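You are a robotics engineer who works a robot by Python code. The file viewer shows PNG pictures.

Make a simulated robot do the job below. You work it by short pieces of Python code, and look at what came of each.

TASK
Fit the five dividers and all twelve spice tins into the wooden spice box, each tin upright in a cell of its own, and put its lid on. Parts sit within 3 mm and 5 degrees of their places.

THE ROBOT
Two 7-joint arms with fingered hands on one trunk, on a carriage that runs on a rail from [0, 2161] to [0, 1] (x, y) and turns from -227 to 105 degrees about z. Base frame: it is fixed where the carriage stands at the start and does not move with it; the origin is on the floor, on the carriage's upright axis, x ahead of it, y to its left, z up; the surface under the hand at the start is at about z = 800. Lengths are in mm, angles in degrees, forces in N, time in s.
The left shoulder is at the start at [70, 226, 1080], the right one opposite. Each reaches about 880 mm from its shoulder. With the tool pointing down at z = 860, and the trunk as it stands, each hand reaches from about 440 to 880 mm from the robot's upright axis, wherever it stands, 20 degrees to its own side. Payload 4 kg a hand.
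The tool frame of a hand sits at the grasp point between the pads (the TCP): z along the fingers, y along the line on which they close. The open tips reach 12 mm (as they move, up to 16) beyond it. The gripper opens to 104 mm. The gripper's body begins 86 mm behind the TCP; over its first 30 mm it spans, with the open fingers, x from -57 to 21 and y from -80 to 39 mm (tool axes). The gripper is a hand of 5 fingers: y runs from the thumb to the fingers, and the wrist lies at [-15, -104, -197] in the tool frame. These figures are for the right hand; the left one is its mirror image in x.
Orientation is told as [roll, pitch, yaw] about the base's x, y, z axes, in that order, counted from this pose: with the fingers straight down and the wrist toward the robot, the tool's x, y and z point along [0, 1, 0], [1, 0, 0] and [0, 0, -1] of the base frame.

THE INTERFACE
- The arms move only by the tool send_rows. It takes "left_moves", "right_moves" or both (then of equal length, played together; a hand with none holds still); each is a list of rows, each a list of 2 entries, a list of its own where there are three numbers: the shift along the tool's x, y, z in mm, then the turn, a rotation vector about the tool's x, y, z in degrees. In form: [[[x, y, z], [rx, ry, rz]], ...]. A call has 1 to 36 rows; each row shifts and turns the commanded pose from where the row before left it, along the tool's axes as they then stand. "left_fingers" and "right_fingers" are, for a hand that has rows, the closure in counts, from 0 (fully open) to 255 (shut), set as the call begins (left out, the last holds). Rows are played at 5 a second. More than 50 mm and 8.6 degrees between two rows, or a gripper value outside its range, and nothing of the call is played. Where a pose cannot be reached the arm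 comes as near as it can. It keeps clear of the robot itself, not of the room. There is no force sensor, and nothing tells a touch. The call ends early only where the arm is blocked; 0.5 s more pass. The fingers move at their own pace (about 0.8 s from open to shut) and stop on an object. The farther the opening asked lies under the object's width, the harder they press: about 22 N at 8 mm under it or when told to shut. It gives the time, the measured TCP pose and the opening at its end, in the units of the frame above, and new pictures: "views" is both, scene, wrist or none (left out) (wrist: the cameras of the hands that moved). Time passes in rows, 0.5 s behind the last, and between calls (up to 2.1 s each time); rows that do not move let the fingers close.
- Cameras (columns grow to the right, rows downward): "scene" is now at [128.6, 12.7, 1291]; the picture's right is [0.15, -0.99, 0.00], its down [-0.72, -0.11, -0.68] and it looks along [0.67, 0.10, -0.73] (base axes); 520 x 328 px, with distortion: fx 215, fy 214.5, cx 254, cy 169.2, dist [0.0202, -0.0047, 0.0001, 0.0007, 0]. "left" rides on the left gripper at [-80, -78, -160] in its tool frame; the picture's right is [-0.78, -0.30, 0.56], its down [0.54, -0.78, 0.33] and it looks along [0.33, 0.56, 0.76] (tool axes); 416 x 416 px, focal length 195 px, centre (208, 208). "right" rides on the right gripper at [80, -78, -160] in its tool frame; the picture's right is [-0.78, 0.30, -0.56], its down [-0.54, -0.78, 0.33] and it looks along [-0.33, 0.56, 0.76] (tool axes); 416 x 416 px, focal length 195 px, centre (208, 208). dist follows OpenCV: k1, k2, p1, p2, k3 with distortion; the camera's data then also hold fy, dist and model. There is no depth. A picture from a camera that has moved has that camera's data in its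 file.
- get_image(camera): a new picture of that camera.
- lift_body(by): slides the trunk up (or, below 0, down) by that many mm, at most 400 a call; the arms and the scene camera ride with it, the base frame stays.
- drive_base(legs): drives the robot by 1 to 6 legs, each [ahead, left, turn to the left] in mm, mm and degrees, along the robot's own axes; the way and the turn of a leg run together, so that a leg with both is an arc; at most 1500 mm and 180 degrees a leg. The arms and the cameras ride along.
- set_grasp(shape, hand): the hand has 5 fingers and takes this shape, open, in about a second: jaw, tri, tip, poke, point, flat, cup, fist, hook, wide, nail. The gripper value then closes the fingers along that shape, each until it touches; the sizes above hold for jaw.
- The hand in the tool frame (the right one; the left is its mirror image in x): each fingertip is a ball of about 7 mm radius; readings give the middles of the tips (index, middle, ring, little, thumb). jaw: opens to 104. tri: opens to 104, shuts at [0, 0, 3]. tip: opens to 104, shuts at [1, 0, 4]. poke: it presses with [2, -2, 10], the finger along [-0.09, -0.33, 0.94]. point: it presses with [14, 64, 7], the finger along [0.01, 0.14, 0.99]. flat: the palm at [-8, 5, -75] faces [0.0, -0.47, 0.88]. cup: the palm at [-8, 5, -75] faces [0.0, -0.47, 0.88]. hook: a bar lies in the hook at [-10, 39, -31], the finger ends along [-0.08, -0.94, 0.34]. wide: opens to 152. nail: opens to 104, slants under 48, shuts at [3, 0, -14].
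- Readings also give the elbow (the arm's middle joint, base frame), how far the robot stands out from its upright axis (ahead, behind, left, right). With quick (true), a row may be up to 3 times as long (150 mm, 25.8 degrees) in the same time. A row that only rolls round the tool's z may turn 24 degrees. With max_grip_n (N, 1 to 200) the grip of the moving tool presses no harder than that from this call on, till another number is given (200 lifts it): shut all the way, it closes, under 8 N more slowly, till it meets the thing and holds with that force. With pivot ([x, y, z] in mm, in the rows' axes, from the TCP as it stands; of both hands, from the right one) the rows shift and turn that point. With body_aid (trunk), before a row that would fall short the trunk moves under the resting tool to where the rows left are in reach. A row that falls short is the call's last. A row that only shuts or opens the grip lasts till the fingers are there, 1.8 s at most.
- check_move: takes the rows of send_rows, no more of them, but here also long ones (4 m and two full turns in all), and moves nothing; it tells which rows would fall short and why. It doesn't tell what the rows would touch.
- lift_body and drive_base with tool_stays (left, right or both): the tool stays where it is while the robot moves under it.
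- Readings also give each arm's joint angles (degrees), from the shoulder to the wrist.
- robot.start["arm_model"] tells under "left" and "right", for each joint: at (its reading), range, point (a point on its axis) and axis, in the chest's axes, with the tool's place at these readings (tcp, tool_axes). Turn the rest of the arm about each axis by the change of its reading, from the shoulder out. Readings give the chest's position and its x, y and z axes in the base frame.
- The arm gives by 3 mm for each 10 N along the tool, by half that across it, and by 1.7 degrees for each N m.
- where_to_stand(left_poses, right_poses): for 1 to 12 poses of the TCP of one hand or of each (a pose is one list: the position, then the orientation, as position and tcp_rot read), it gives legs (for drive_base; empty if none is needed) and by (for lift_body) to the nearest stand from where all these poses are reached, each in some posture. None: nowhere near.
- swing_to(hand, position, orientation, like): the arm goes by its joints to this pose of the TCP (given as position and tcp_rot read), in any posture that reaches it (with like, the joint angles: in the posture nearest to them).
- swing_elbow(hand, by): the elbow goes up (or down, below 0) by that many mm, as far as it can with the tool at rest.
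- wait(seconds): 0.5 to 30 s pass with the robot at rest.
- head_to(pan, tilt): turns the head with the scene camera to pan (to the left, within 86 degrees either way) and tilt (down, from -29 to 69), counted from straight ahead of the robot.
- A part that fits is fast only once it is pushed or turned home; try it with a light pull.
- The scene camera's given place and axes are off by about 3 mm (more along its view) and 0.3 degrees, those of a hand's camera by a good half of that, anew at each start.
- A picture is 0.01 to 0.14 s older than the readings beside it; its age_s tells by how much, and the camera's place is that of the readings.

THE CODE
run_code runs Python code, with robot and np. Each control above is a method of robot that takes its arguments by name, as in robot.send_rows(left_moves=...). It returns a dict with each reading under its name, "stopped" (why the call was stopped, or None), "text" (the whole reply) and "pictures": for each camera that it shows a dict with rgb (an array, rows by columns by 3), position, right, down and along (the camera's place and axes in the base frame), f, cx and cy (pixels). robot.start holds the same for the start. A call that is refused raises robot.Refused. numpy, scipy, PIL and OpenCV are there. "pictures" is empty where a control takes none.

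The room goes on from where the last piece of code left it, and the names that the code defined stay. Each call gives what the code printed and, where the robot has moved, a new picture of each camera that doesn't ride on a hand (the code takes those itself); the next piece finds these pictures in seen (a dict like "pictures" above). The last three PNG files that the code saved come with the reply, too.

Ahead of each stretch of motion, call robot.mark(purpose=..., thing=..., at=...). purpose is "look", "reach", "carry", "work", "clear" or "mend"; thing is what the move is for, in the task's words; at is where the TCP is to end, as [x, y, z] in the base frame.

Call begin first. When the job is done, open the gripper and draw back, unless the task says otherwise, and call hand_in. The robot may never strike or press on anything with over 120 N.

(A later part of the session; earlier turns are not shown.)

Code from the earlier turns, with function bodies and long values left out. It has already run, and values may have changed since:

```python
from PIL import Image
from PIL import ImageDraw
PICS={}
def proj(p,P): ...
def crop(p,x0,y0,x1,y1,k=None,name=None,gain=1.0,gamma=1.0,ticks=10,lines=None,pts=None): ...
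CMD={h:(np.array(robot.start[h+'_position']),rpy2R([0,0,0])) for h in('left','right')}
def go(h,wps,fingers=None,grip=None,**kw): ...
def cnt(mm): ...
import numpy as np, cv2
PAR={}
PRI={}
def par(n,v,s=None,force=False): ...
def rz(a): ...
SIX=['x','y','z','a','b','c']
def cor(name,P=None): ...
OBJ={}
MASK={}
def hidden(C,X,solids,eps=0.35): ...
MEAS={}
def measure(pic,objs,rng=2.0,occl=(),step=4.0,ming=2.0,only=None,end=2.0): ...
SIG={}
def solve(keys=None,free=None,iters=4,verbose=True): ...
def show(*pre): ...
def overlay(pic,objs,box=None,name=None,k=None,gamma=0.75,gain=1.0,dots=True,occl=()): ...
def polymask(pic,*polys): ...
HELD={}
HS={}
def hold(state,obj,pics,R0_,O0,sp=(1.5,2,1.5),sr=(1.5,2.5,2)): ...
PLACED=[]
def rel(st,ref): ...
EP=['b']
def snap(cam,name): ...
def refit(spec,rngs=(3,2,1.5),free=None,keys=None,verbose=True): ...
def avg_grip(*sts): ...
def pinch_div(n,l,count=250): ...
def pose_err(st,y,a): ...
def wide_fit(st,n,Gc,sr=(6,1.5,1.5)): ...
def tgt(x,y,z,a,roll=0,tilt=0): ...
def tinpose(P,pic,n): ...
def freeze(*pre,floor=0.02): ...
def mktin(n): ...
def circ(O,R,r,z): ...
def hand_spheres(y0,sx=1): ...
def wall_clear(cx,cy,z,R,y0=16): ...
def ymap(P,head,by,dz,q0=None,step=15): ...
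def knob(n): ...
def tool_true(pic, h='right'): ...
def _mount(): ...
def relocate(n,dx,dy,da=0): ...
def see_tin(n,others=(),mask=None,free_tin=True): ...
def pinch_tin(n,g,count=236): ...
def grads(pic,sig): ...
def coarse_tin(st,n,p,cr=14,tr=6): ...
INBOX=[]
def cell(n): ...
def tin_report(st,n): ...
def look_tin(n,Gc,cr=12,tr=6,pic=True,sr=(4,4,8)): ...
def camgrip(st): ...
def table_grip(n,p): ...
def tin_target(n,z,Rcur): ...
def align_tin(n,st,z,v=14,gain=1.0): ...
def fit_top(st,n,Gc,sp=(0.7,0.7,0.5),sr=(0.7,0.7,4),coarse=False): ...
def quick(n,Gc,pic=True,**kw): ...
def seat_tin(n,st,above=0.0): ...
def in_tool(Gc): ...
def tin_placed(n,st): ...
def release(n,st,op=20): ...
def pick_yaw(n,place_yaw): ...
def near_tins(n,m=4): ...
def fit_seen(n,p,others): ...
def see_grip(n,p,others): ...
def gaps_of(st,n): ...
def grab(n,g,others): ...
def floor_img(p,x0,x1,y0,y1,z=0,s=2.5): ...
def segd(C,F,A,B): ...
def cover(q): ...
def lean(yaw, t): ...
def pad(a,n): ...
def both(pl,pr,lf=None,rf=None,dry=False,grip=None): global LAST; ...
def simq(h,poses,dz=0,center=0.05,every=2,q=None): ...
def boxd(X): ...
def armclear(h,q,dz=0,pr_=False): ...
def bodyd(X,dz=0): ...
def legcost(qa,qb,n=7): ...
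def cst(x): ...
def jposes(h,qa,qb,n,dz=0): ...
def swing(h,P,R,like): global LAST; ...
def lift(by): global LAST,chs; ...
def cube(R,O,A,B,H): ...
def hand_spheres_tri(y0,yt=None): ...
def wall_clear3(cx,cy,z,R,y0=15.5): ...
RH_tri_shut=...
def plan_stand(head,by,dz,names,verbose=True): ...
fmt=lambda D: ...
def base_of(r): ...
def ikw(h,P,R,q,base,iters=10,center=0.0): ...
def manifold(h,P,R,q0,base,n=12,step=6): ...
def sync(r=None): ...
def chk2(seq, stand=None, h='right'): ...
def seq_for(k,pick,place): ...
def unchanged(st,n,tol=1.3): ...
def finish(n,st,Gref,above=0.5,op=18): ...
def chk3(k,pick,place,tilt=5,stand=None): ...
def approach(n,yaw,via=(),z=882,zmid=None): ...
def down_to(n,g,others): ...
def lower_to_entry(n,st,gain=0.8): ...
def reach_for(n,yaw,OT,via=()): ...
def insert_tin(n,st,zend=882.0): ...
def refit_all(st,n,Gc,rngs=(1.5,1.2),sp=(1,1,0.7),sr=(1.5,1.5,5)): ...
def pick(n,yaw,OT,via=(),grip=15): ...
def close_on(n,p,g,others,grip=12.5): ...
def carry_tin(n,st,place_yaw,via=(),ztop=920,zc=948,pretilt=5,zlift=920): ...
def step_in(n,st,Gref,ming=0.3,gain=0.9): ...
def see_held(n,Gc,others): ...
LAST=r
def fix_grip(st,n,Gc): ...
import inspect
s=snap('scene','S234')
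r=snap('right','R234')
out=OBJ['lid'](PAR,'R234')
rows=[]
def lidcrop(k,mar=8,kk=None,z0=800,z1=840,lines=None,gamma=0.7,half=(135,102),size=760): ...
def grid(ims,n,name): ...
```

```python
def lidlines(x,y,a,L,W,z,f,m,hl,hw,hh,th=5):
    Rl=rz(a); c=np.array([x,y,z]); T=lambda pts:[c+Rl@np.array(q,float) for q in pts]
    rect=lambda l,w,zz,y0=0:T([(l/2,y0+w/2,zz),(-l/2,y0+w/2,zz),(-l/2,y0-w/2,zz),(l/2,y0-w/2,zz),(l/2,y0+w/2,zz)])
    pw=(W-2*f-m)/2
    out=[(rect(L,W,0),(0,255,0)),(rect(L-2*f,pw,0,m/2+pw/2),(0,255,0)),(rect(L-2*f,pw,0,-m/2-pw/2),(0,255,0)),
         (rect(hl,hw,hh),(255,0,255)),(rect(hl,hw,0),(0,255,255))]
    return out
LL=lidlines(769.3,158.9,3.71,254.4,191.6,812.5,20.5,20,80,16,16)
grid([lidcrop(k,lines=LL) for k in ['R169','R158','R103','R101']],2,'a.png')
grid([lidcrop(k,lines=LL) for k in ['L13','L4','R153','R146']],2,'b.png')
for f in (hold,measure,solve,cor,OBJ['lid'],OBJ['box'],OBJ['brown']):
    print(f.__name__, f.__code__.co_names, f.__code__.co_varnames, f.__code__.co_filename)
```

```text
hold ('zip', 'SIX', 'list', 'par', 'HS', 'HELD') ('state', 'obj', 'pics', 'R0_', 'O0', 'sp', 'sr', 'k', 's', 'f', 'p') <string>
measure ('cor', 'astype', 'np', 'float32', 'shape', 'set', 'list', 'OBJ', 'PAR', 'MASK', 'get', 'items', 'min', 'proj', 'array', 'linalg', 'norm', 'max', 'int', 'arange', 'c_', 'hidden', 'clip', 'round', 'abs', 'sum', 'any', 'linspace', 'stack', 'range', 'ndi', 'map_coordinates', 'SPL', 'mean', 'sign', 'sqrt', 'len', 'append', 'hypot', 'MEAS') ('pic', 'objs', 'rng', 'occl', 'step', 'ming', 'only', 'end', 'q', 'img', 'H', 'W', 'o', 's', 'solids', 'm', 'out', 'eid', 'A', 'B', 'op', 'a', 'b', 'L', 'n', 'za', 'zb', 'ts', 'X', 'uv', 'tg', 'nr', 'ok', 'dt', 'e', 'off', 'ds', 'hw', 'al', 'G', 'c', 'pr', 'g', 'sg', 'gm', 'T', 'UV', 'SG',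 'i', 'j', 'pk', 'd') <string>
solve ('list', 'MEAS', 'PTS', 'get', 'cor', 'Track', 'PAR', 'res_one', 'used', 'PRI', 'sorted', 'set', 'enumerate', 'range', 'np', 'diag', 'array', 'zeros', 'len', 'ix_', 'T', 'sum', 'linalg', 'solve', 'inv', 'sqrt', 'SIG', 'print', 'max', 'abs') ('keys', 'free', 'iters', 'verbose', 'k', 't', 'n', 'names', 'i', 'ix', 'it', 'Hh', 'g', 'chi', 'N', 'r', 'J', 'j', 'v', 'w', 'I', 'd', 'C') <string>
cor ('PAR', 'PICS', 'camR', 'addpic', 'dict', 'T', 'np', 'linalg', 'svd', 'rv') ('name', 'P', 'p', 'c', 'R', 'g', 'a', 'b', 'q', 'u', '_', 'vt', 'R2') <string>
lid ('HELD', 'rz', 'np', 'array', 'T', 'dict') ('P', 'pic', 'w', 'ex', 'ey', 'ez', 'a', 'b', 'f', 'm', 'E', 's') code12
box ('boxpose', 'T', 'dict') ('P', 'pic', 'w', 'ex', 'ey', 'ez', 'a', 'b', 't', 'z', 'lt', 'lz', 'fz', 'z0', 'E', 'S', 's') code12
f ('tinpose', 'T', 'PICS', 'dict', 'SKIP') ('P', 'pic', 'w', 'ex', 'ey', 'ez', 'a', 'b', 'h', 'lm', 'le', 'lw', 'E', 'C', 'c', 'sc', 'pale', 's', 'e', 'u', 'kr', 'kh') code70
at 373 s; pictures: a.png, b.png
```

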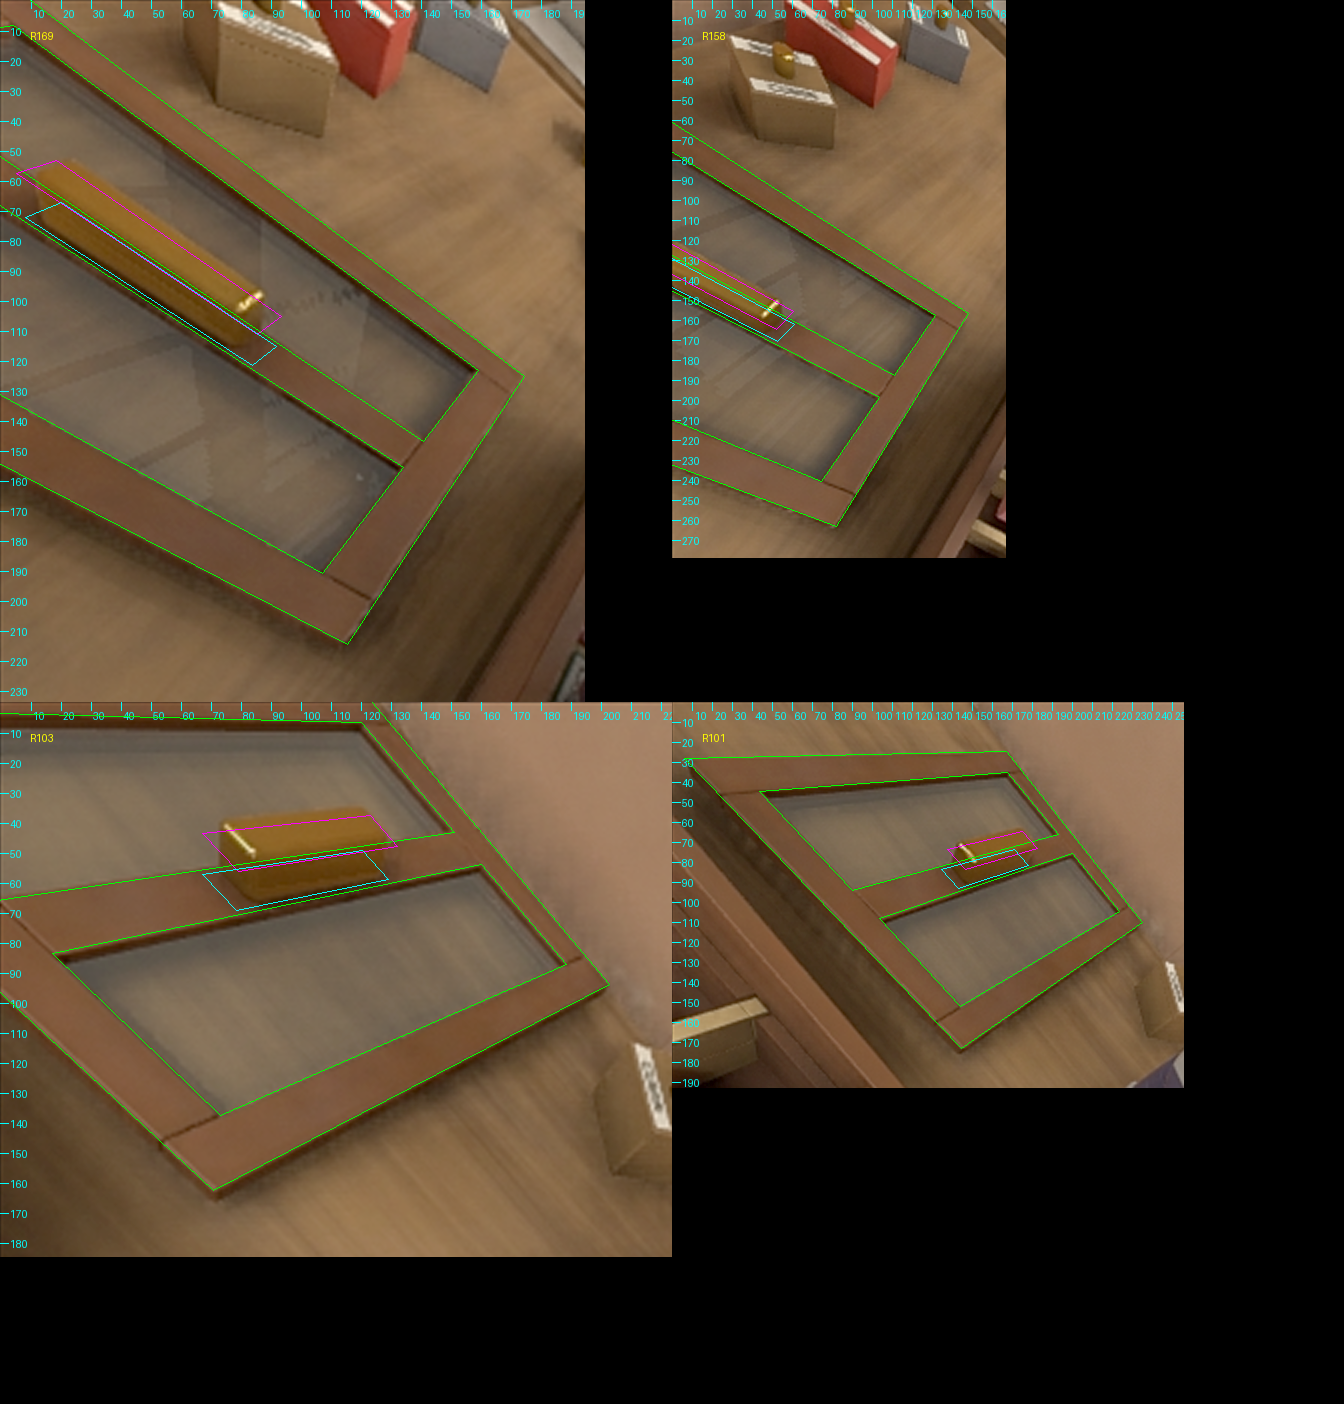

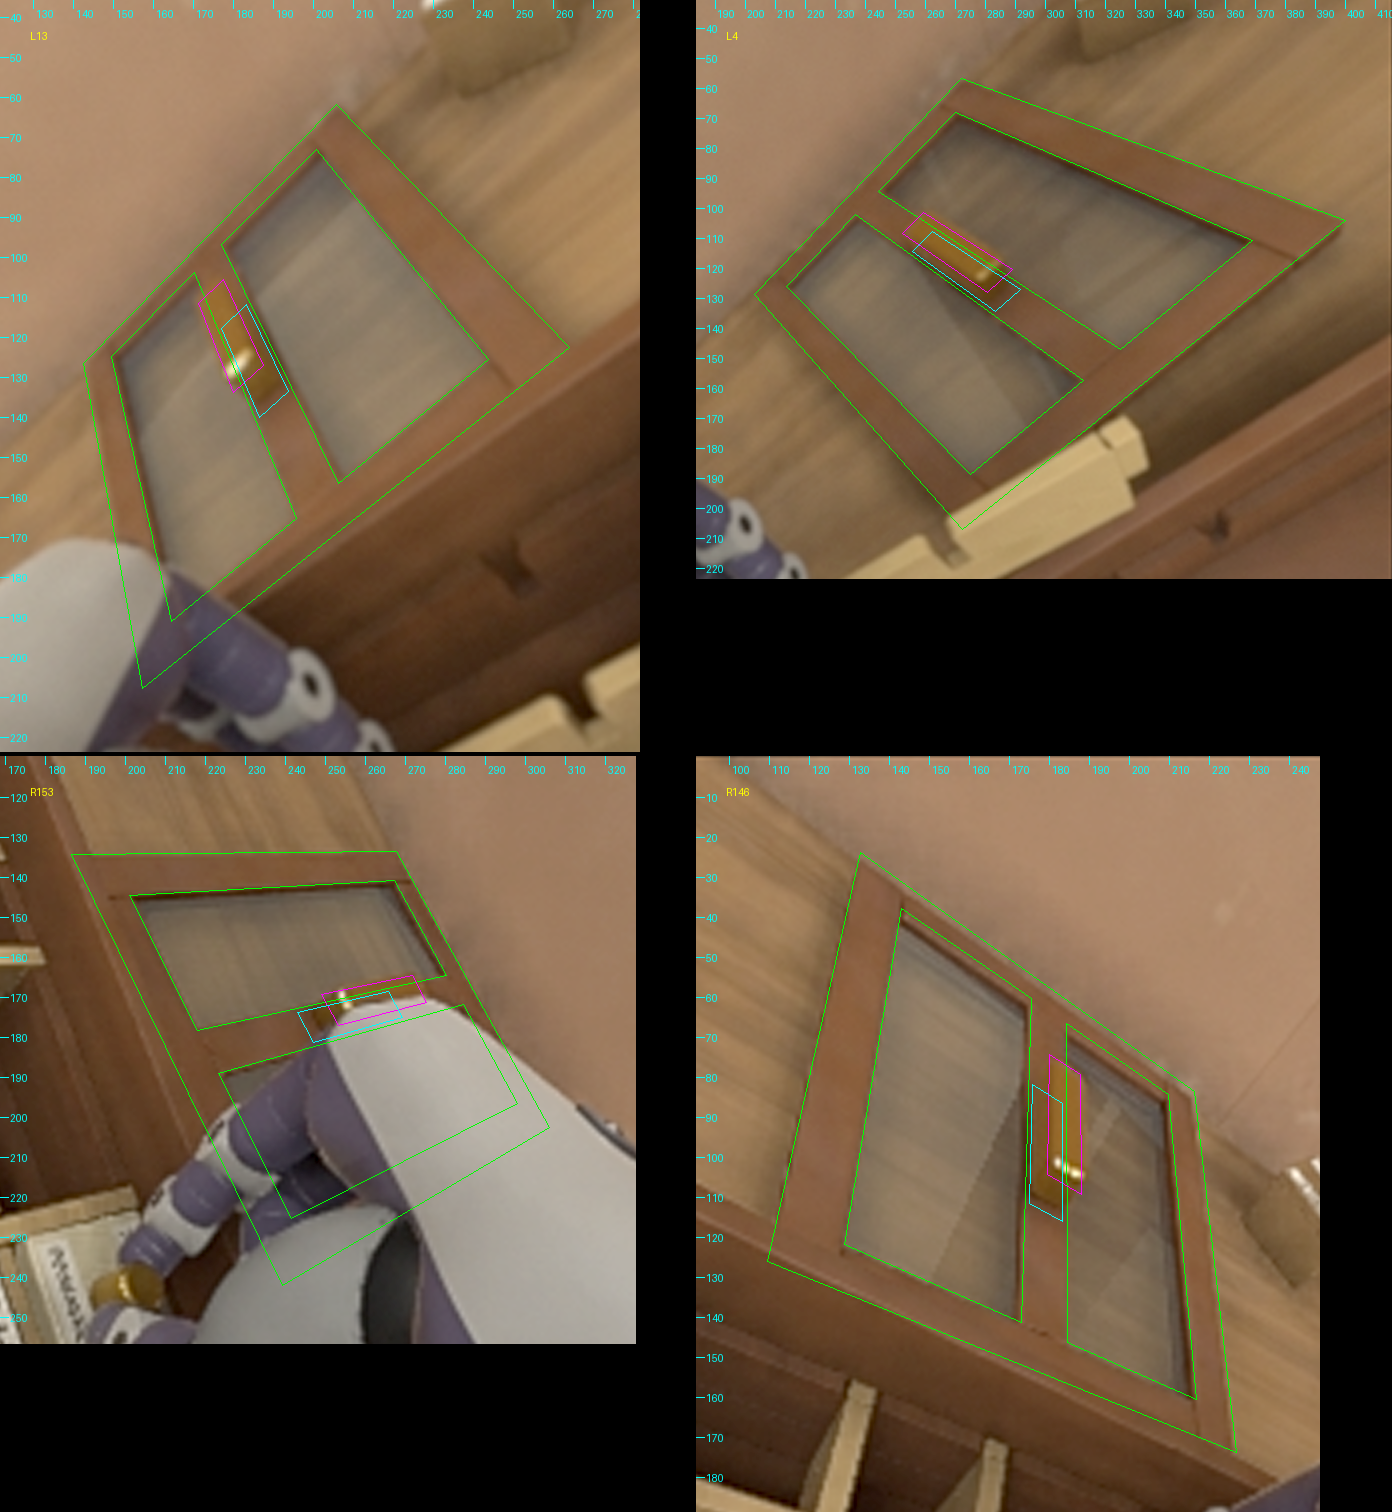

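```python
LL=lidlines(769.3,158.9,3.71,254.4,191.6,812.0,20.5,20,70,16,20)[3:]
grid([lidcrop(k,lines=LL,half=(42,14),z0=812,z1=834,mar=6,size=700) for k in ['R169','R103','R101','L13','R146','R153']],3,'a.png')
p=cor('R169'); crop(p,90,100,190,225,k=9,name='b.png',gamma=0.6)
p=cor('R103'); crop(p,100,0,215,110,k=10,name='c.png',gamma=0.6)
```

```text
at 373 s; pictures: b.png, c.png
```

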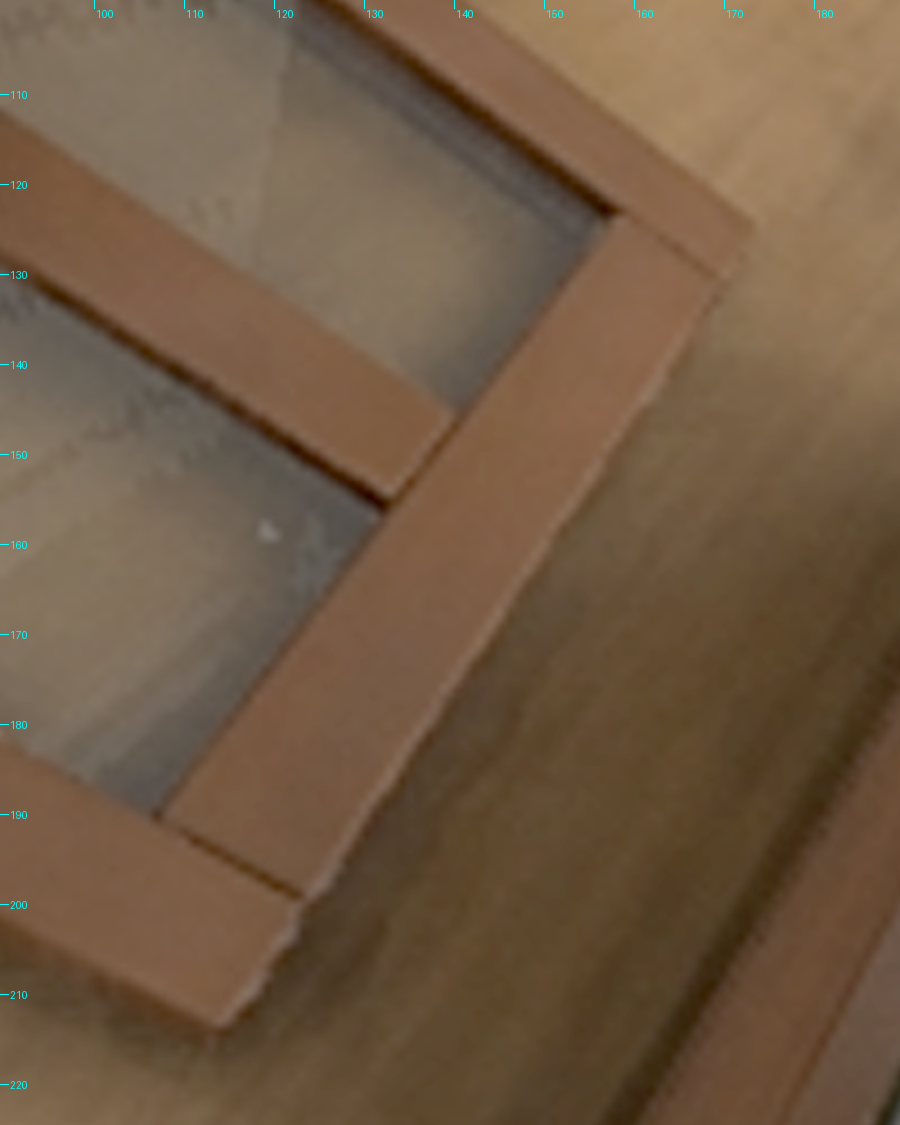

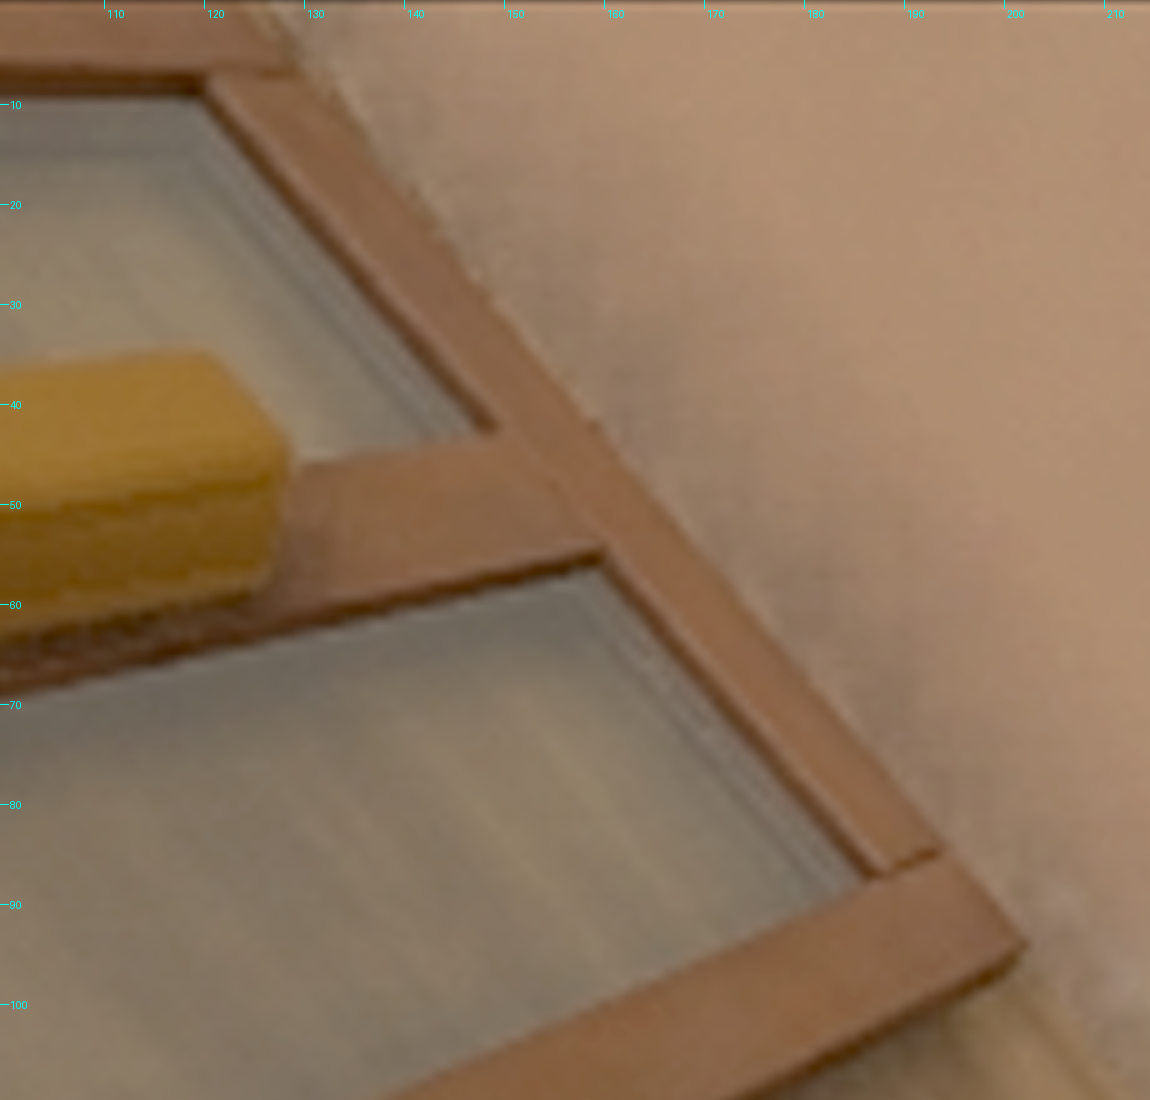

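View a.png

```text
The path a.png is not an absolute path, it should start with `/`. Maybe you meant /a.png?
```

```python
grid([lidcrop(k,lines=LL,half=(42,14),z0=812,z1=834,mar=6,size=480) for k in ['R169','R103','R101','L13','R146','R153']],3,'d.png')
import os; print(os.getcwd())
print(LAST['right'] if 'right' in LAST else LAST.keys())
```

```text
/workdir/runs/start0
dict_keys(['stopped', 'text', 't', 'left_position', 'left_tcp_rot', 'left_opening', 'left_shape', 'left_fingertips', 'left_joint angles', 'left_elbow', 'right_position', 'right_tcp_rot', 'right_opening', 'right_shape', 'right_fingertips', 'right_joint angles', 'right_elbow', "right joints allow a turn about the tool's z of", 'trunk travel left (down, up)', 'robot x, y, heading', 'stands out', 'chest position', 'chest axes', 'head pan, tilt', 'pictures'])
at 373 s; pictures: d.png
```

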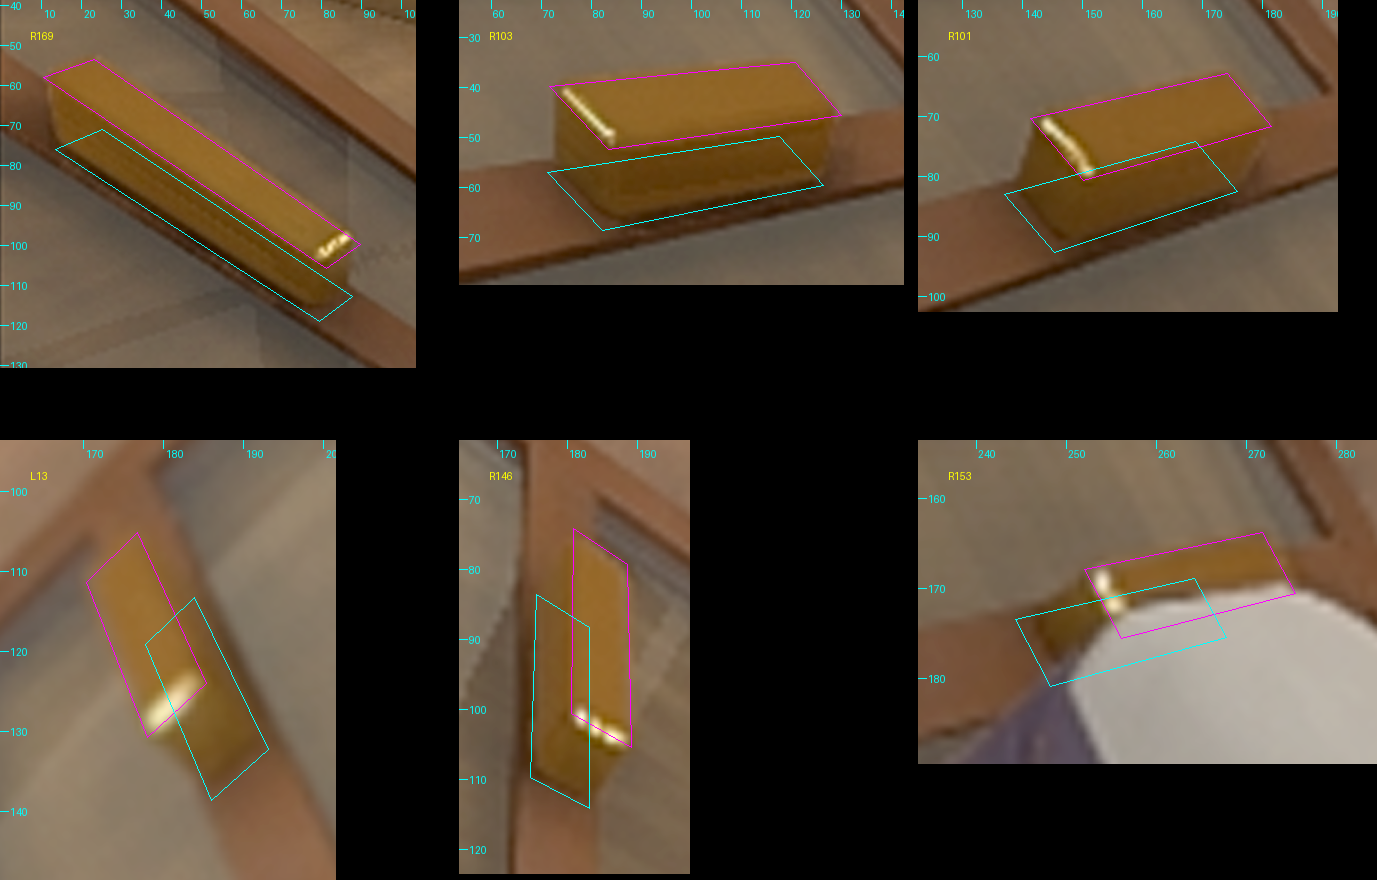

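```python
print(LAST['right_fingertips'], LAST['right_joint angles'])
print(chk2([(431,253,910,-40),(520,228,940,-52),(700,178,900,-78),(769.3,158.9,860,-86.3),(769.3,158.9,827,-86.3),(769.3,158.9,930,-86.3),(630,162,935,-44),(488,166,930,-1.5),(488,166,890,-1.5)]))
robot.mark(purpose='reach',thing='lid (its brass handle)',at=[769.3,158.9,828])
P0,R0_=CMD['right']
r=go('right',[(P0+[0,0,32],R0_),(520,228,942,-52)],v=[30,45])
tin_placed('brown','232')
p=snap('right','R235'); s=snap('scene','S235')
Image.fromarray(p['rgb']).resize((1040,1040),Image.BICUBIC).save('e.png')
```

```text
[[7.6, -0.9, 1.7], [-9.5, 3.0, 3.2], [-25.2, -4.8, -65.9], [-37.1, -4.7, -71.3], [0.1, -3.6, 0.8]] [109.3, 13.9, -122.0, 110.6, -88.7, 97.5, -11.0]
ok
t 374.5 stopped None | right pos [521.3 226.2 941.6] rot [-0.3, 0.2, -52.2] open 0.0 | meas-cmd [ 1.3 -1.8 -0.4] [-0.03  0.36 -0.2 ] | q [ 115.   26. -122.  103.  -85.  101.  -22.]
at 375 s; pictures: scene, e.png
```

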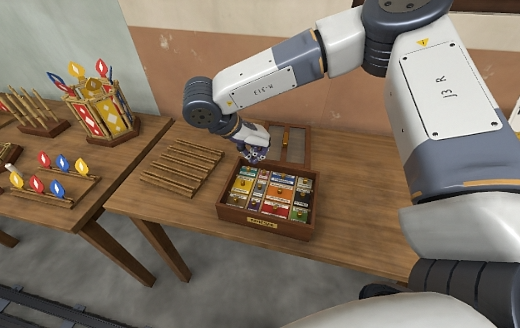

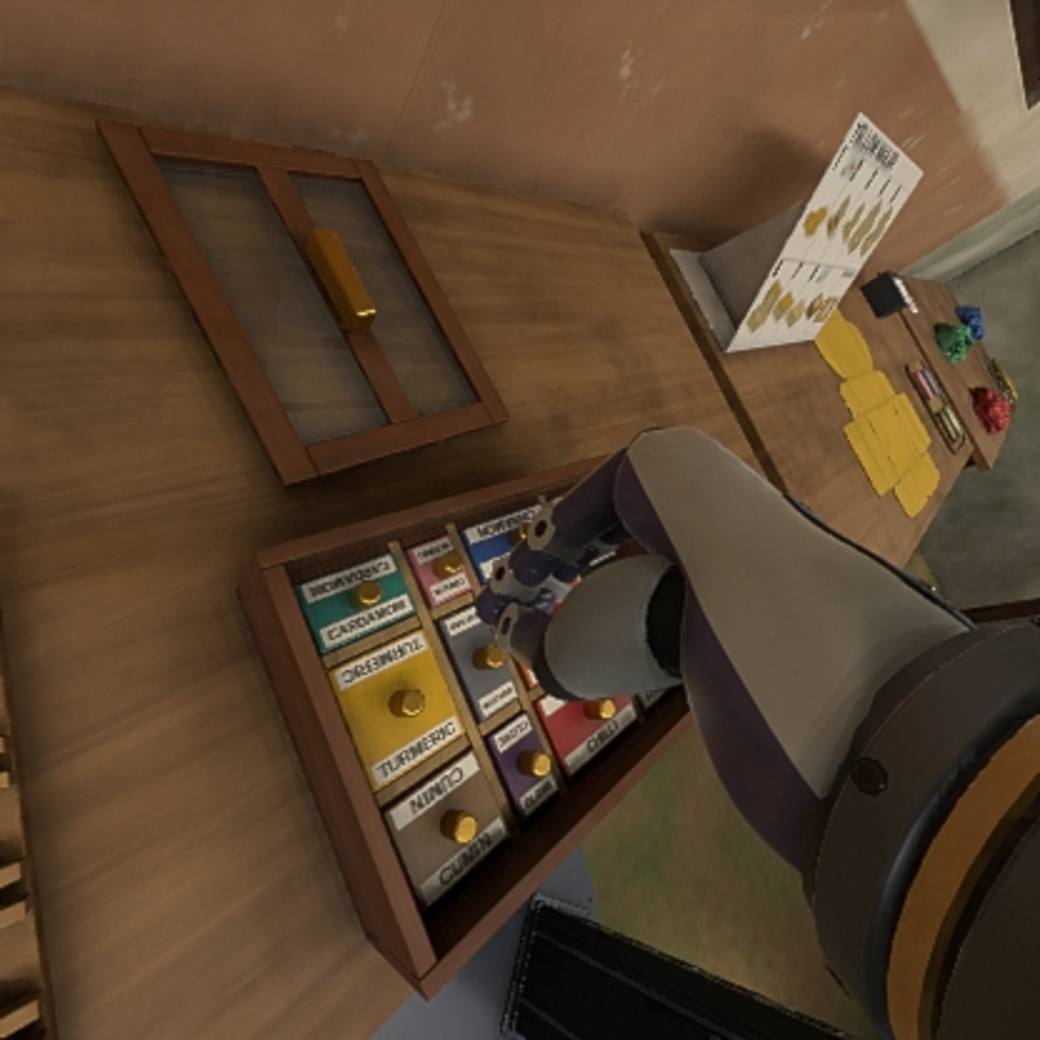

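```python
print(INBOX, PLACED)
pics=['R234','R235','S235']
for p in pics:
    for o in PLACED+INBOX: HELD[(p,o)]=HS['in'+o]
    cor(p); PRI.update({'pic_%s_%s'%(p,k):(0,1.5 if k in 'xyz' else 0.15) for k in SIX})
    if p[0]=='R': polymask(p,*RH_tri_shut)
obs=['box']; occ=['~'+o for o in INBOX]
refit({p:['box']+PLACED+occ for p in pics},rngs=(3.5,2,1.3),free=lambda k:any(k.startswith('pic_'+p+'_') for p in pics),keys=[(p,o) for p in pics for o in ['box']+PLACED])
for p in pics: show('pic_'+p+'_')
overlay('R235',['box']+PLACED+INBOX,name='f.png',gain=1.2,dots=False,k=5)
overlay('S235',['box']+INBOX,name='g.png',gain=1.2,dots=False,k=10)
```

```text
['black', 'green', 'orange', 'cream', 'pink', 'teal', 'blue', 'grey', 'yellow', 'purple', 'red', 'brown'] ['D1', 'D4', 'D2', 'D3', 'D5']
N 863 chi/N 0.47 step 0.279
N 841 chi/N 0.36 step 0.088
N 802 chi/N 0.32 step 0.025
pic_R234_ x -1.17(0.40)  y 1.81(0.20)  z 0.76(0.38)  a -0.10(0.05)  b 0.20(0.11)  c 0.17(0.05)
pic_R235_ x -0.81(0.53)  y 2.73(0.31)  z 0.66(0.27)  a -0.11(0.07)  b 0.16(0.11)  c 0.27(0.05)
pic_S235_ x -1.30(0.84)  y -0.28(1.05)  z 0.57(0.83)  a 0.00(0.10)  b 0.01(0.10)  c 0.15(0.09)
at 375 s; pictures: f.png, g.png
```

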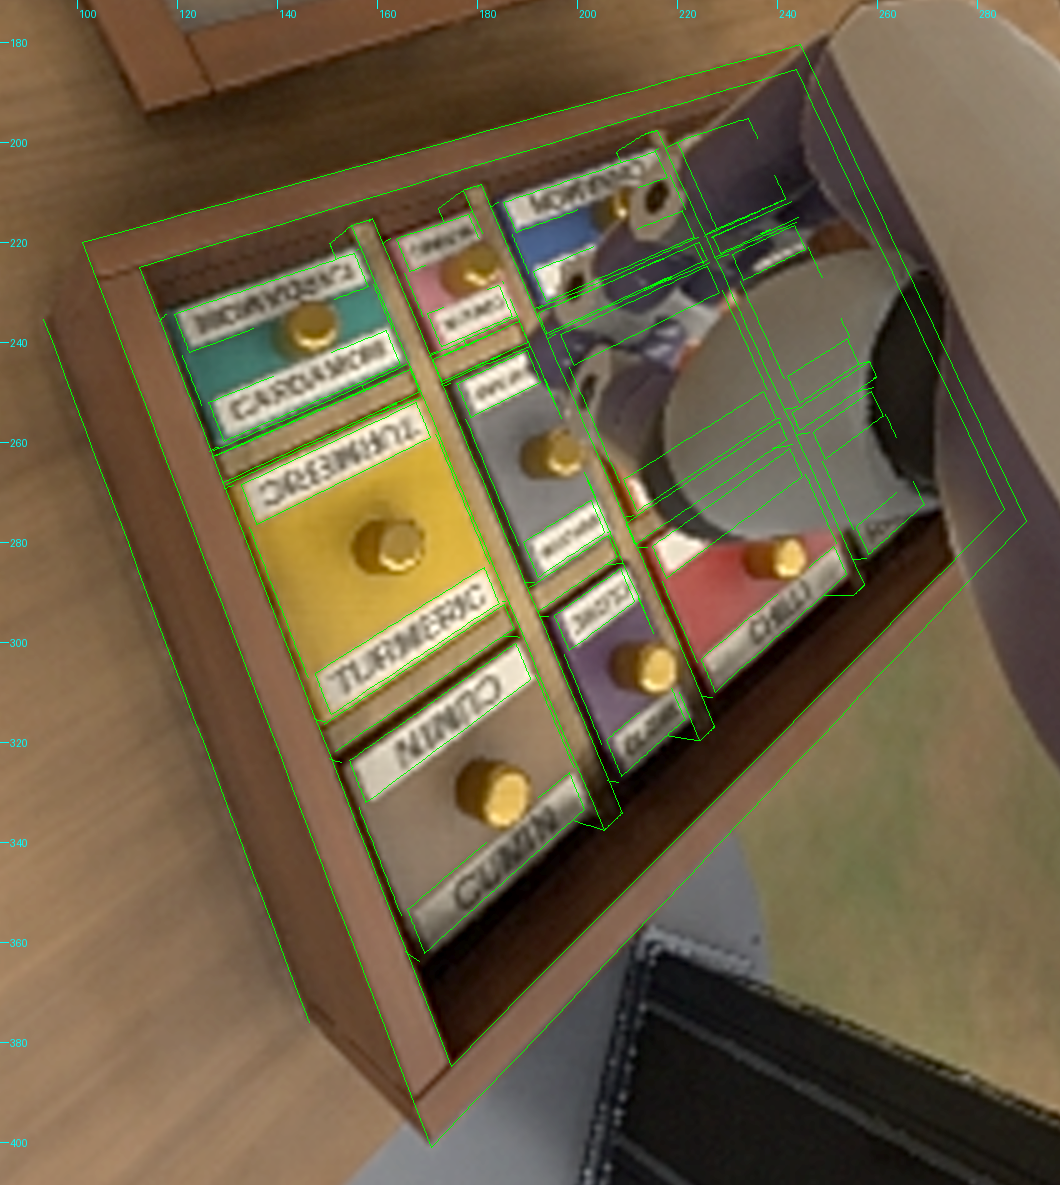

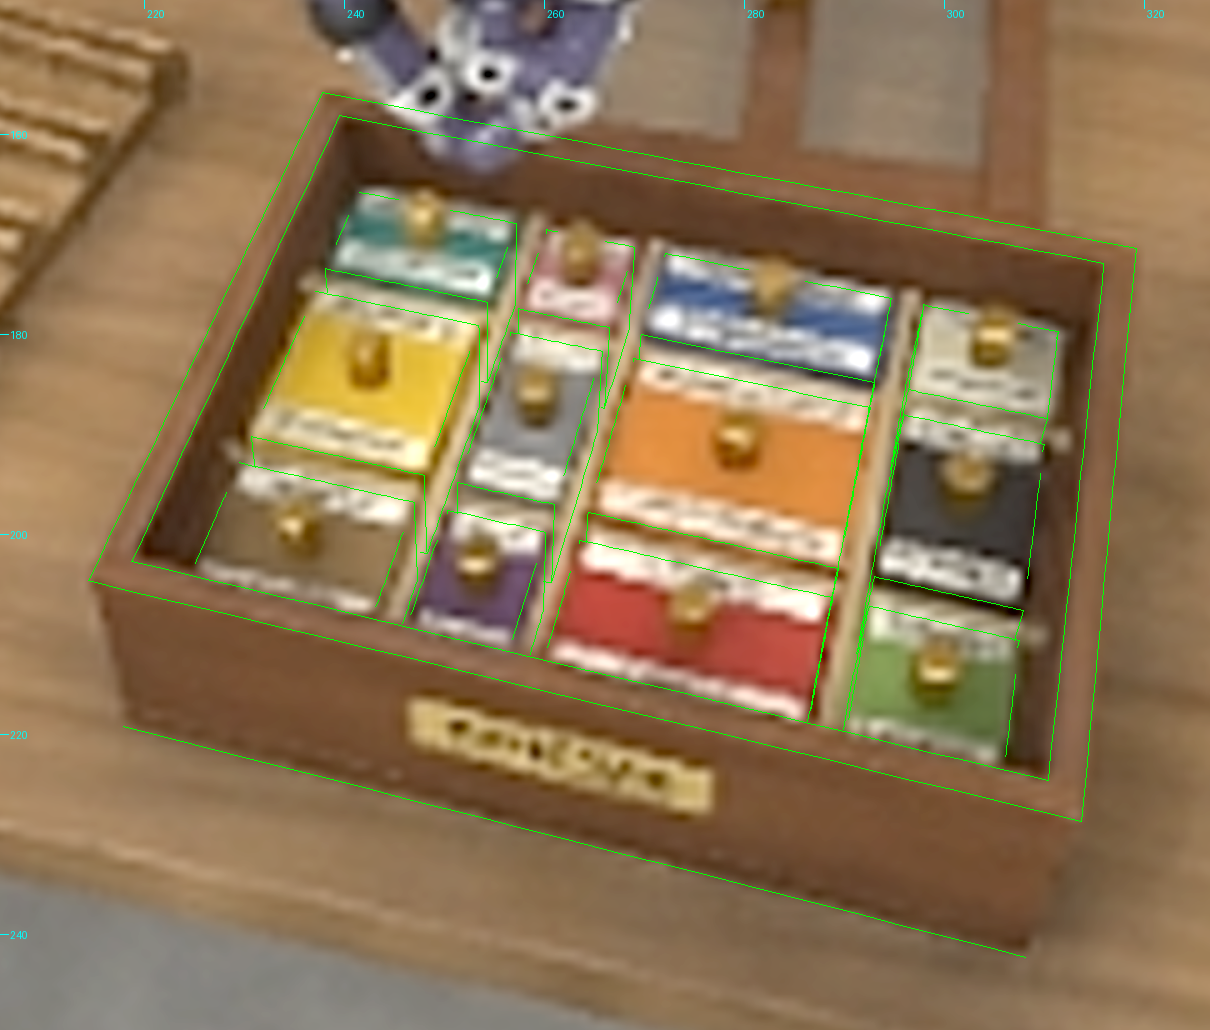

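```python
cand={}
for (p,o),f in HELD.items():
    if o in INBOX and f is HS.get('in'+o) and p in PICS and ('pic_%s_x'%p) in PAR and p in MASK or (o in INBOX and p=='S235'): cand.setdefault(p,[]).append(o)
print({p:len(v) for p,v in cand.items()})
```

```text
{'R111': 1, 'R112': 1, 'R113': 1, 'R114': 1, 'R115': 1, 'R116': 1, 'R119': 2, 'R120': 2, 'R121': 2, 'R141': 2, 'R142': 2, 'R143': 2, 'R144': 2, 'R145': 2, 'R146': 2, 'R149': 3, 'R150': 3, 'R151': 3, 'R152': 3, 'R153': 3, 'R154': 3, 'R157': 4, 'R158': 4, 'R159': 4, 'R160': 4, 'R161': 4, 'R165': 5, 'R166': 5, 'R167': 5, 'R168': 5, 'R169': 5, 'R173': 6, 'R174': 6, 'R175': 6, 'R176': 6, 'R177': 6, 'R178': 6, 'R182': 7, 'R183': 7, 'R184': 7, 'R185': 7, 'R186': 7, 'R187': 7, 'R188': 7, 'R189': 7, 'R190': 7, 'R191': 7, 'R195': 8, 'R196': 8, 'R197': 8, 'R198': 8, 'R199': 8, 'R200': 8, 'R201': 8, 'R202': 8, 'R206': 9, 'R207': 9, 'R210': 9, 'R211': 9, 'R212': 9, 'R213': 9, 'R214': 9, 'R219': 10, 'R220': 10, 'R221': 10, 'R222': 10, 'R223': 10, 'R224': 10, 'R228': 11, 'R229': 11, 'R230': 11, 'R231': 11, 'R232': 11, 'R233': 11, 'R234': 12, 'R235': 12, 'S235': 12}
at 375 s; pictures: none, as the robot has not moved
```

```python
use=['R141','R149','R157','R165','R173','R182','R195','R206','R210','R219','R228','R234','R235','S235']
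carry={}
for (p,o),f in HELD.items():
    if p in use and o not in cand[p] and o not in PLACED: carry.setdefault(p,[]).append(o)
for n in INBOX: PRI['in%s_z'%n]=(0,4.0)
spec={p:cand[p]+['~box']+['~'+o for o in carry.get(p,[])] for p in use}
keys=[(p,o) for p in use for o in cand[p]]
refit(spec,rngs=(2,1.3),free=lambda k:any(k.startswith('in'+n+'_') for n in INBOX),keys=keys)
for n in INBOX:
    cx,cy=cell(n); print('%-7s dx %.1f dy %.1f dz %.1f (%.1f) yaw %.1f'%(n,PAR['in%s_x'%n]-cx,PAR['in%s_y'%n]-cy,PAR['in%s_z'%n],SIG['in%s_z'%n],(PAR['in%s_a'%n]+90)%180-90))
```

```text
N 389 chi/N 0.57 step 1.295
N 385 chi/N 0.49 step 0.209
black   dx 0.3 dy 0.9 dz 2.3 (1.9) yaw 1.2
green   dx 1.4 dy 1.4 dz 7.1 (2.0) yaw 1.6
orange  dx -1.7 dy 1.3 dz 3.9 (0.5) yaw -0.4
cream   dx 1.2 dy -1.2 dz -0.5 (0.6) yaw -0.0
pink    dx 0.1 dy -0.5 dz 1.1 (0.4) yaw 1.1
teal    dx 1.0 dy -0.3 dz 1.1 (0.2) yaw 0.5
blue    dx 0.9 dy 0.5 dz 1.2 (0.3) yaw 0.1
grey    dx -0.1 dy -0.1 dz 1.5 (0.3) yaw -1.6
yellow  dx 0.0 dy 0.8 dz 1.9 (0.1) yaw -0.3
purple  dx 0.5 dy -0.7 dz 1.9 (0.5) yaw -0.2
red     dx 1.3 dy 1.8 dz 2.7 (0.5) yaw -0.2
brown   dx -0.2 dy -0.0 dz 1.4 (0.2) yaw 0.2
at 375 s; pictures: none, as the robot has not moved
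```

```python
for n in ['orange','green','black','red']:
    print(n,[(p,sum(len(m[1]) for m in MEAS.get((p,n),[]))) for p in use if n in cand[p]])
def tincrop(p,n,k=None,size=440,dots=True,mar=10,lines=True):
    q=cor(p); R,O=HS['in'+n](PAR,p); a,b=PAR[n+'_A']/2,PAR[n+'_B']/2
    uv=proj(q,np.array([O+R@[s*a,t*b,z] for s in(1,-1) for t in(1,-1) for z in(0,15)]))
    x0,y0=(uv.min(0)-mar).astype(int); x1,y1=(uv.max(0)+mar).astype(int)
    kk=max(1,int(size/max(x1-x0,y1-y0)))
    im=overlay(p,[n],box=(x0,y0,x1,y1),k=kk,gain=1.2,dots=dots,occl=['box']) if lines else crop(q,x0,y0,x1,y1,k=kk,gain=1.2,gamma=0.75)
    ImageDraw.Draw(im).text((30,30),p,fill=(255,255,0)); return im
grid([tincrop(p,'orange') for p in ['R149','R157','R165','R173','R182','R195','R206','R219','R228']],3,'h.png')
grid([tincrop(p,'green') for p in ['R141','R149','R157','R165','R173','R182','R195','R206','R219']],3,'i.png')
```

```text
orange [('R149', 0), ('R157', 0), ('R165', 0), ('R173', 0), ('R182', 0), ('R195', 0), ('R206', 0), ('R210', 4), ('R219', 0), ('R228', 0), ('R234', 4), ('R235', 0), ('S235', 7)]
green [('R141', 0), ('R149', 0), ('R157', 0), ('R165', 0), ('R173', 0), ('R182', 0), ('R195', 0), ('R206', 0), ('R210', 0), ('R219', 0), ('R228', 0), ('R234', 0), ('R235', 0), ('S235', 4)]
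black [('R141', 0), ('R149', 0), ('R157', 0), ('R165', 0), ('R173', 0), ('R182', 0), ('R195', 0), ('R206', 0), ('R210', 0), ('R219', 0), ('R228', 0), ('R234', 0), ('R235', 0), ('S235', 4)]
red [('R228', 0), ('R234', 0), ('R235', 15), ('S235', 7)]
Traceback (most recent call last):
  File "code229", line 10, in <module>
    grid([tincrop(p,'orange') for p in ['R149','R157','R165','R173','R182','R195','R206','R219','R228']],3,'h.png')
          ~~~~~~~^^^^^^^^^^^^
  File "code229", line 8, in tincrop
    im=overlay(p,[n],box=(x0,y0,x1,y1),k=kk,gain=1.2,dots=dots,occl=['box']) if lines else crop(q,x0,y0,x1,y1,k=kk,gain=1.2,gamma=0.75)
       ~~~~~~~^^^^^^^^^^^^^^^^^^^^^^^^^^^^^^^^^^^^^^^^^^^^^^^^^^^^^^^^^^^^^^
  File "code2", line 45, in crop
    a=np.clip(255*(np.clip(a.astype(float)*gain/255,0,1))**gamma,0,255).astype(np.uint8)
                           ~~~~~~~~^^^^^^^
numpy._core._exceptions._ArrayMemoryError: Unable to allocate 8.22 GiB for an array with shape (16766, 21932, 3) and data type float64
at 375 s; pictures: none, as the robot has not moved
```

```python
import re
first={'black':109,'green':117,'orange':147,'red':226,'cream':155}
for n in ['orange','green','black','red']:
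    PAR['in%s_z'%n]=1.3; cx,cy=cell(n); PAR['in%s_x'%n]=cx; PAR['in%s_y'%n]=cy
    out=[]
    for p,P_ in PICS.items():
        m=re.match(r'([RLS])(\d+)$',p)
        if not m or int(m.group(2))<first[n]: continue
        q=cor(p) if 'pic_%s_x'%p in PAR else P_
        R,O=HS['in'+n](PAR,p) if P_.get('ep') in EP else (None,None)
        if R is None: continue
        a,b=PAR[n+'_A']/2,PAR[n+'_B']/2
        X=np.array([O+R@[s*a,t*b,0] for s in(.8,0,-.8) for t in(.8,0,-.8)])
        if ((X-q['position'])@np.array(q['along'])).min()<40: continue
        uv=proj(q,X); hh,ww=q['rgb'].shape[:2]; ok=(uv[:,0]>2)&(uv[:,0]<ww-3)&(uv[:,1]>2)&(uv[:,1]<hh-3)
        mk=MASK.get(p, MASK['R235'] if p[0]=='R' else None)
        if mk is not None: ok&=~mk[np.clip(uv[:,1].astype(int),0,hh-1),np.clip(uv[:,0].astype(int),0,ww-1)]
        ok&=~hidden(q['position'],X,OBJ['box'](PAR,p)[1])
        if ok.sum()>=5: out.append((p,int(ok.sum()),int(np.linalg.norm(O-q['position']))))
    print(n,out)
```

```text
orange [('R150', 9, 260), ('R151', 9, 231), ('R152', 9, 217), ('R153', 9, 197), ('R154', 9, 197), ('S207', 9, 623), ('L207', 9, 753), ('R211', 8, 302), ('R212', 7, 276), ('R213', 7, 272), ('R214', 7, 250), ('R215', 7, 249), ('S214', 9, 621), ('R216', 7, 254), ('S234', 9, 623), ('S235', 9, 624)]
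green [('R117', 9, 208), ('R118', 9, 181), ('R119', 9, 183), ('R120', 9, 285), ('S120', 6, 535), ('R121', 9, 290), ('S121', 6, 536), ('S122', 6, 530), ('L124', 9, 533), ('S132', 6, 537), ('R142', 9, 282), ('R143', 9, 264), ('R144', 9, 256), ('R145', 9, 236), ('R146', 9, 237), ('R150', 9, 247), ('R151', 9, 212), ('R152', 9, 197), ('R153', 9, 174), ('R154', 9, 175), ('R196', 7, 371), ('R197', 7, 371), ('R207', 9, 265), ('S207', 6, 587), ('S214', 6, 586), ('R221', 9, 264), ('R222', 9, 241), ('R223', 9, 232), ('R224', 7, 206), ('R225', 7, 206), ('S234', 6, 587), ('S235', 6, 588)]
black [('R109', 9, 263), ('R110', 6, 238), ('R111', 6, 238), ('R112', 6, 238), ('R113', 9, 257), ('R114', 9, 247), ('R115', 9, 239), ('R116', 9, 217), ('R117', 9, 193), ('R118', 8, 164), ('R119', 8, 166), ('R120', 9, 314), ('S120', 9, 573), ('R121', 9, 319), ('S121', 9, 573), ('S122', 9, 570), ('L124', 9, 539), ('S132', 9, 574), ('R150', 9, 252), ('R151', 9, 219), ('R152', 9, 204), ('R153', 9, 183), ('R154', 9, 183), ('R207', 8, 298), ('S207', 9, 623), ('L207', 9, 798), ('R211', 6, 345), ('R212', 6, 322), ('R213', 5, 320), ('R214', 6, 300), ('R215', 6, 300), ('S214', 9, 622), ('R216', 6, 304), ('R221', 8, 297), ('R222', 6, 276), ('R223', 6, 268), ('R224', 6, 246), ('R225', 6, 246), ('S234', 9, 623), ('S235', 9, 624)]
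red [('S234', 6, 588), ('S235', 6, 588)]
at 375 s; pictures: none, as the robot has not moved
```

```python
use2=['R120','R143','R145','R150','R152','R153','R207','R211','R214','R221','R223','R228','R234','R235']
carry={}
for (p,o),f in HELD.items():
    if p in use2 and o not in cand[p] and o not in PLACED: carry.setdefault(p,[]).append(o)
spec={p:cand[p]+['~box']+['~'+o for o in carry.get(p,[])] for p in use2}
keys=[(p,o) for p in use2 for o in cand[p]]+[(p,o) for p in use if p[0]=='R' and p not in use2 for o in cand[p]]
refit(spec,rngs=(2,1.3),free=lambda k:any(k.startswith('in'+n+'_') for n in INBOX),keys=keys)
for n in INBOX:
    cx,cy=cell(n); print('%-7s dx %.1f dy %.1f dz %.1f (%.1f) yaw %.1f'%(n,PAR['in%s_x'%n]-cx,PAR['in%s_y'%n]-cy,PAR['in%s_z'%n],SIG['in%s_z'%n],(PAR['in%s_a'%n]+90)%180-90), sum(len(m[1]) for k in keys if k[1]==n for m in MEAS.get(k,[])))
print(PAR['b_fz'],PAR['t_h'],PAR['b_z'])
```

```text
N 2069 chi/N 0.73 step 0.268
N 2045 chi/N 0.62 step 0.149
black   dx 0.9 dy 0.9 dz 1.5 (0.1) yaw 0.2 336
green   dx 0.4 dy 0.5 dz 1.7 (0.1) yaw 0.0 430
orange  dx -0.1 dy -0.7 dz 1.8 (0.1) yaw -0.3 405
cream   dx 0.5 dy -1.4 dz -0.6 (0.3) yaw -0.1 58
pink    dx -0.0 dy -0.4 dz 1.4 (0.3) yaw 1.3 48
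teal    dx 1.1 dy -0.5 dz 0.8 (0.1) yaw 0.4 147
blue    dx 0.9 dy 0.3 dz 1.0 (0.2) yaw 0.0 89
grey    dx -0.2 dy -0.6 dz 1.5 (0.1) yaw -0.5 102
yellow  dx -0.5 dy 0.5 dz 1.2 (0.1) yaw -0.1 312
purple  dx 0.2 dy -0.9 dz 1.3 (0.1) yaw 0.1 42
red     dx 0.3 dy 0.1 dz 0.6 (1.7) yaw -0.2 15
brown   dx -0.2 dy -0.1 dz 1.5 (0.2) yaw 0.2 61
810.7914774382017 39.2594342086474 874.6686643176453
at 375 s; pictures: none, as the robot has not moved
```

```python
par('lid_t',4,1.5); par('lid_hl',70,1); par('lid_hw',16,0.7); par('lid_hh',20,1.5)
def lidpose(P,pic):
    if (pic,'lid') in HELD: return HELD[(pic,'lid')](P,pic)
    return rz(P['lid_a']),np.array([P['lid_x'],P['lid_y'],P['lid_z']])
def lid2(P,pic):
    R,O=lidpose(P,pic); w=lambda x,y,z:O+R@np.array([x,y,z]); ex,ey,ez=R.T
    a,b,f,m,t=P['lid_L']/2,P['lid_W']/2,P['lid_f'],P['lid_m']/2,P['lid_t'];E={};S=[]
    c=R.T@(PICS[pic]['position']-O); hl,hw,hh=P['lid_hl']/2,P['lid_hw']/2,P['lid_hh']
    for s in(1,-1):
        if s*c[0]<a: E['ox%+d'%s]=(w(s*a,-b,0),w(s*a,b,0),dict(s=1.5))
        else: E['ux%+d'%s]=(w(s*a,-b,-t),w(s*a,b,-t),dict(s=2.5))
        if s*c[1]<b: E['oy%+d'%s]=(w(-a,s*b,0),w(a,s*b,0),dict(s=1.5))
        else: E['uy%+d'%s]=(w(-a,s*b,-t),w(a,s*b,-t),dict(s=2.5))
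        E['iy%+d'%s]=(w(-a+f,s*(b-f),0),w(a-f,s*(b-f),0),dict(s=1.2,bright=s*ey) if s*c[1]<b-f else dict(s=1.2))
        E['my%+d'%s]=(w(-a+f,s*m,0),w(a-f,s*m,0),dict(s=1.2,bright=-s*ey) if s*c[1]>m else dict(s=1.2))
        for u in(1,-1):
            E['ix%+d%+d'%(s,u)]=(w(s*(a-f),u*m,0),w(s*(a-f),u*(b-f),0),dict(s=1.2,bright=s*ex) if s*c[0]<a-f else dict(s=1.2))
        S+=[(R,w(s*(a-f/2),0,-t/2),[f/2,b,t/2]),(R,w(0,s*(b-f/2),-t/2),[a,f/2,t/2])]
    S+=[(R,w(0,0,-t/2),[a,m,t/2]),(R,w(0,0,hh/2),[hl+1,hw+1,hh/2+1])]
    return E,S
OBJ['lid2']=lid2
tgt=np.array([769.3,158.9])
r=go('right',[(690,181,925,-76),(tgt[0],tgt[1]-1.5,862,-86.3)],fingers=cnt(44),v=[45,35])
print(r['right_elbow'],r['right_fingertips'])
p=snap('right','R236'); s=snap('scene','S236')
Image.fromarray(p['rgb']).resize((1040,1040),Image.BICUBIC).save('j.png')
```

```text
t 376.7 stopped None | right pos [772.2 155.2 862.1] rot [-0.2, 0.1, -86.6] open 44.1 | meas-cmd [ 2.9 -2.2  0.1] [ 0.09  0.21 -0.3 ] | q [  92.   20. -127.   31.  -85.   99.  -48.]
[512.6, 51.9, 1136.1] [[8.5, 29.3, 3.7], [-8.7, 29.2, 4.2], [-24.6, -6.7, -54.3], [-37.3, -7.8, -62.1], [0.1, -30.1, 2.8]]
at 377 s; pictures: scene, j.png
```

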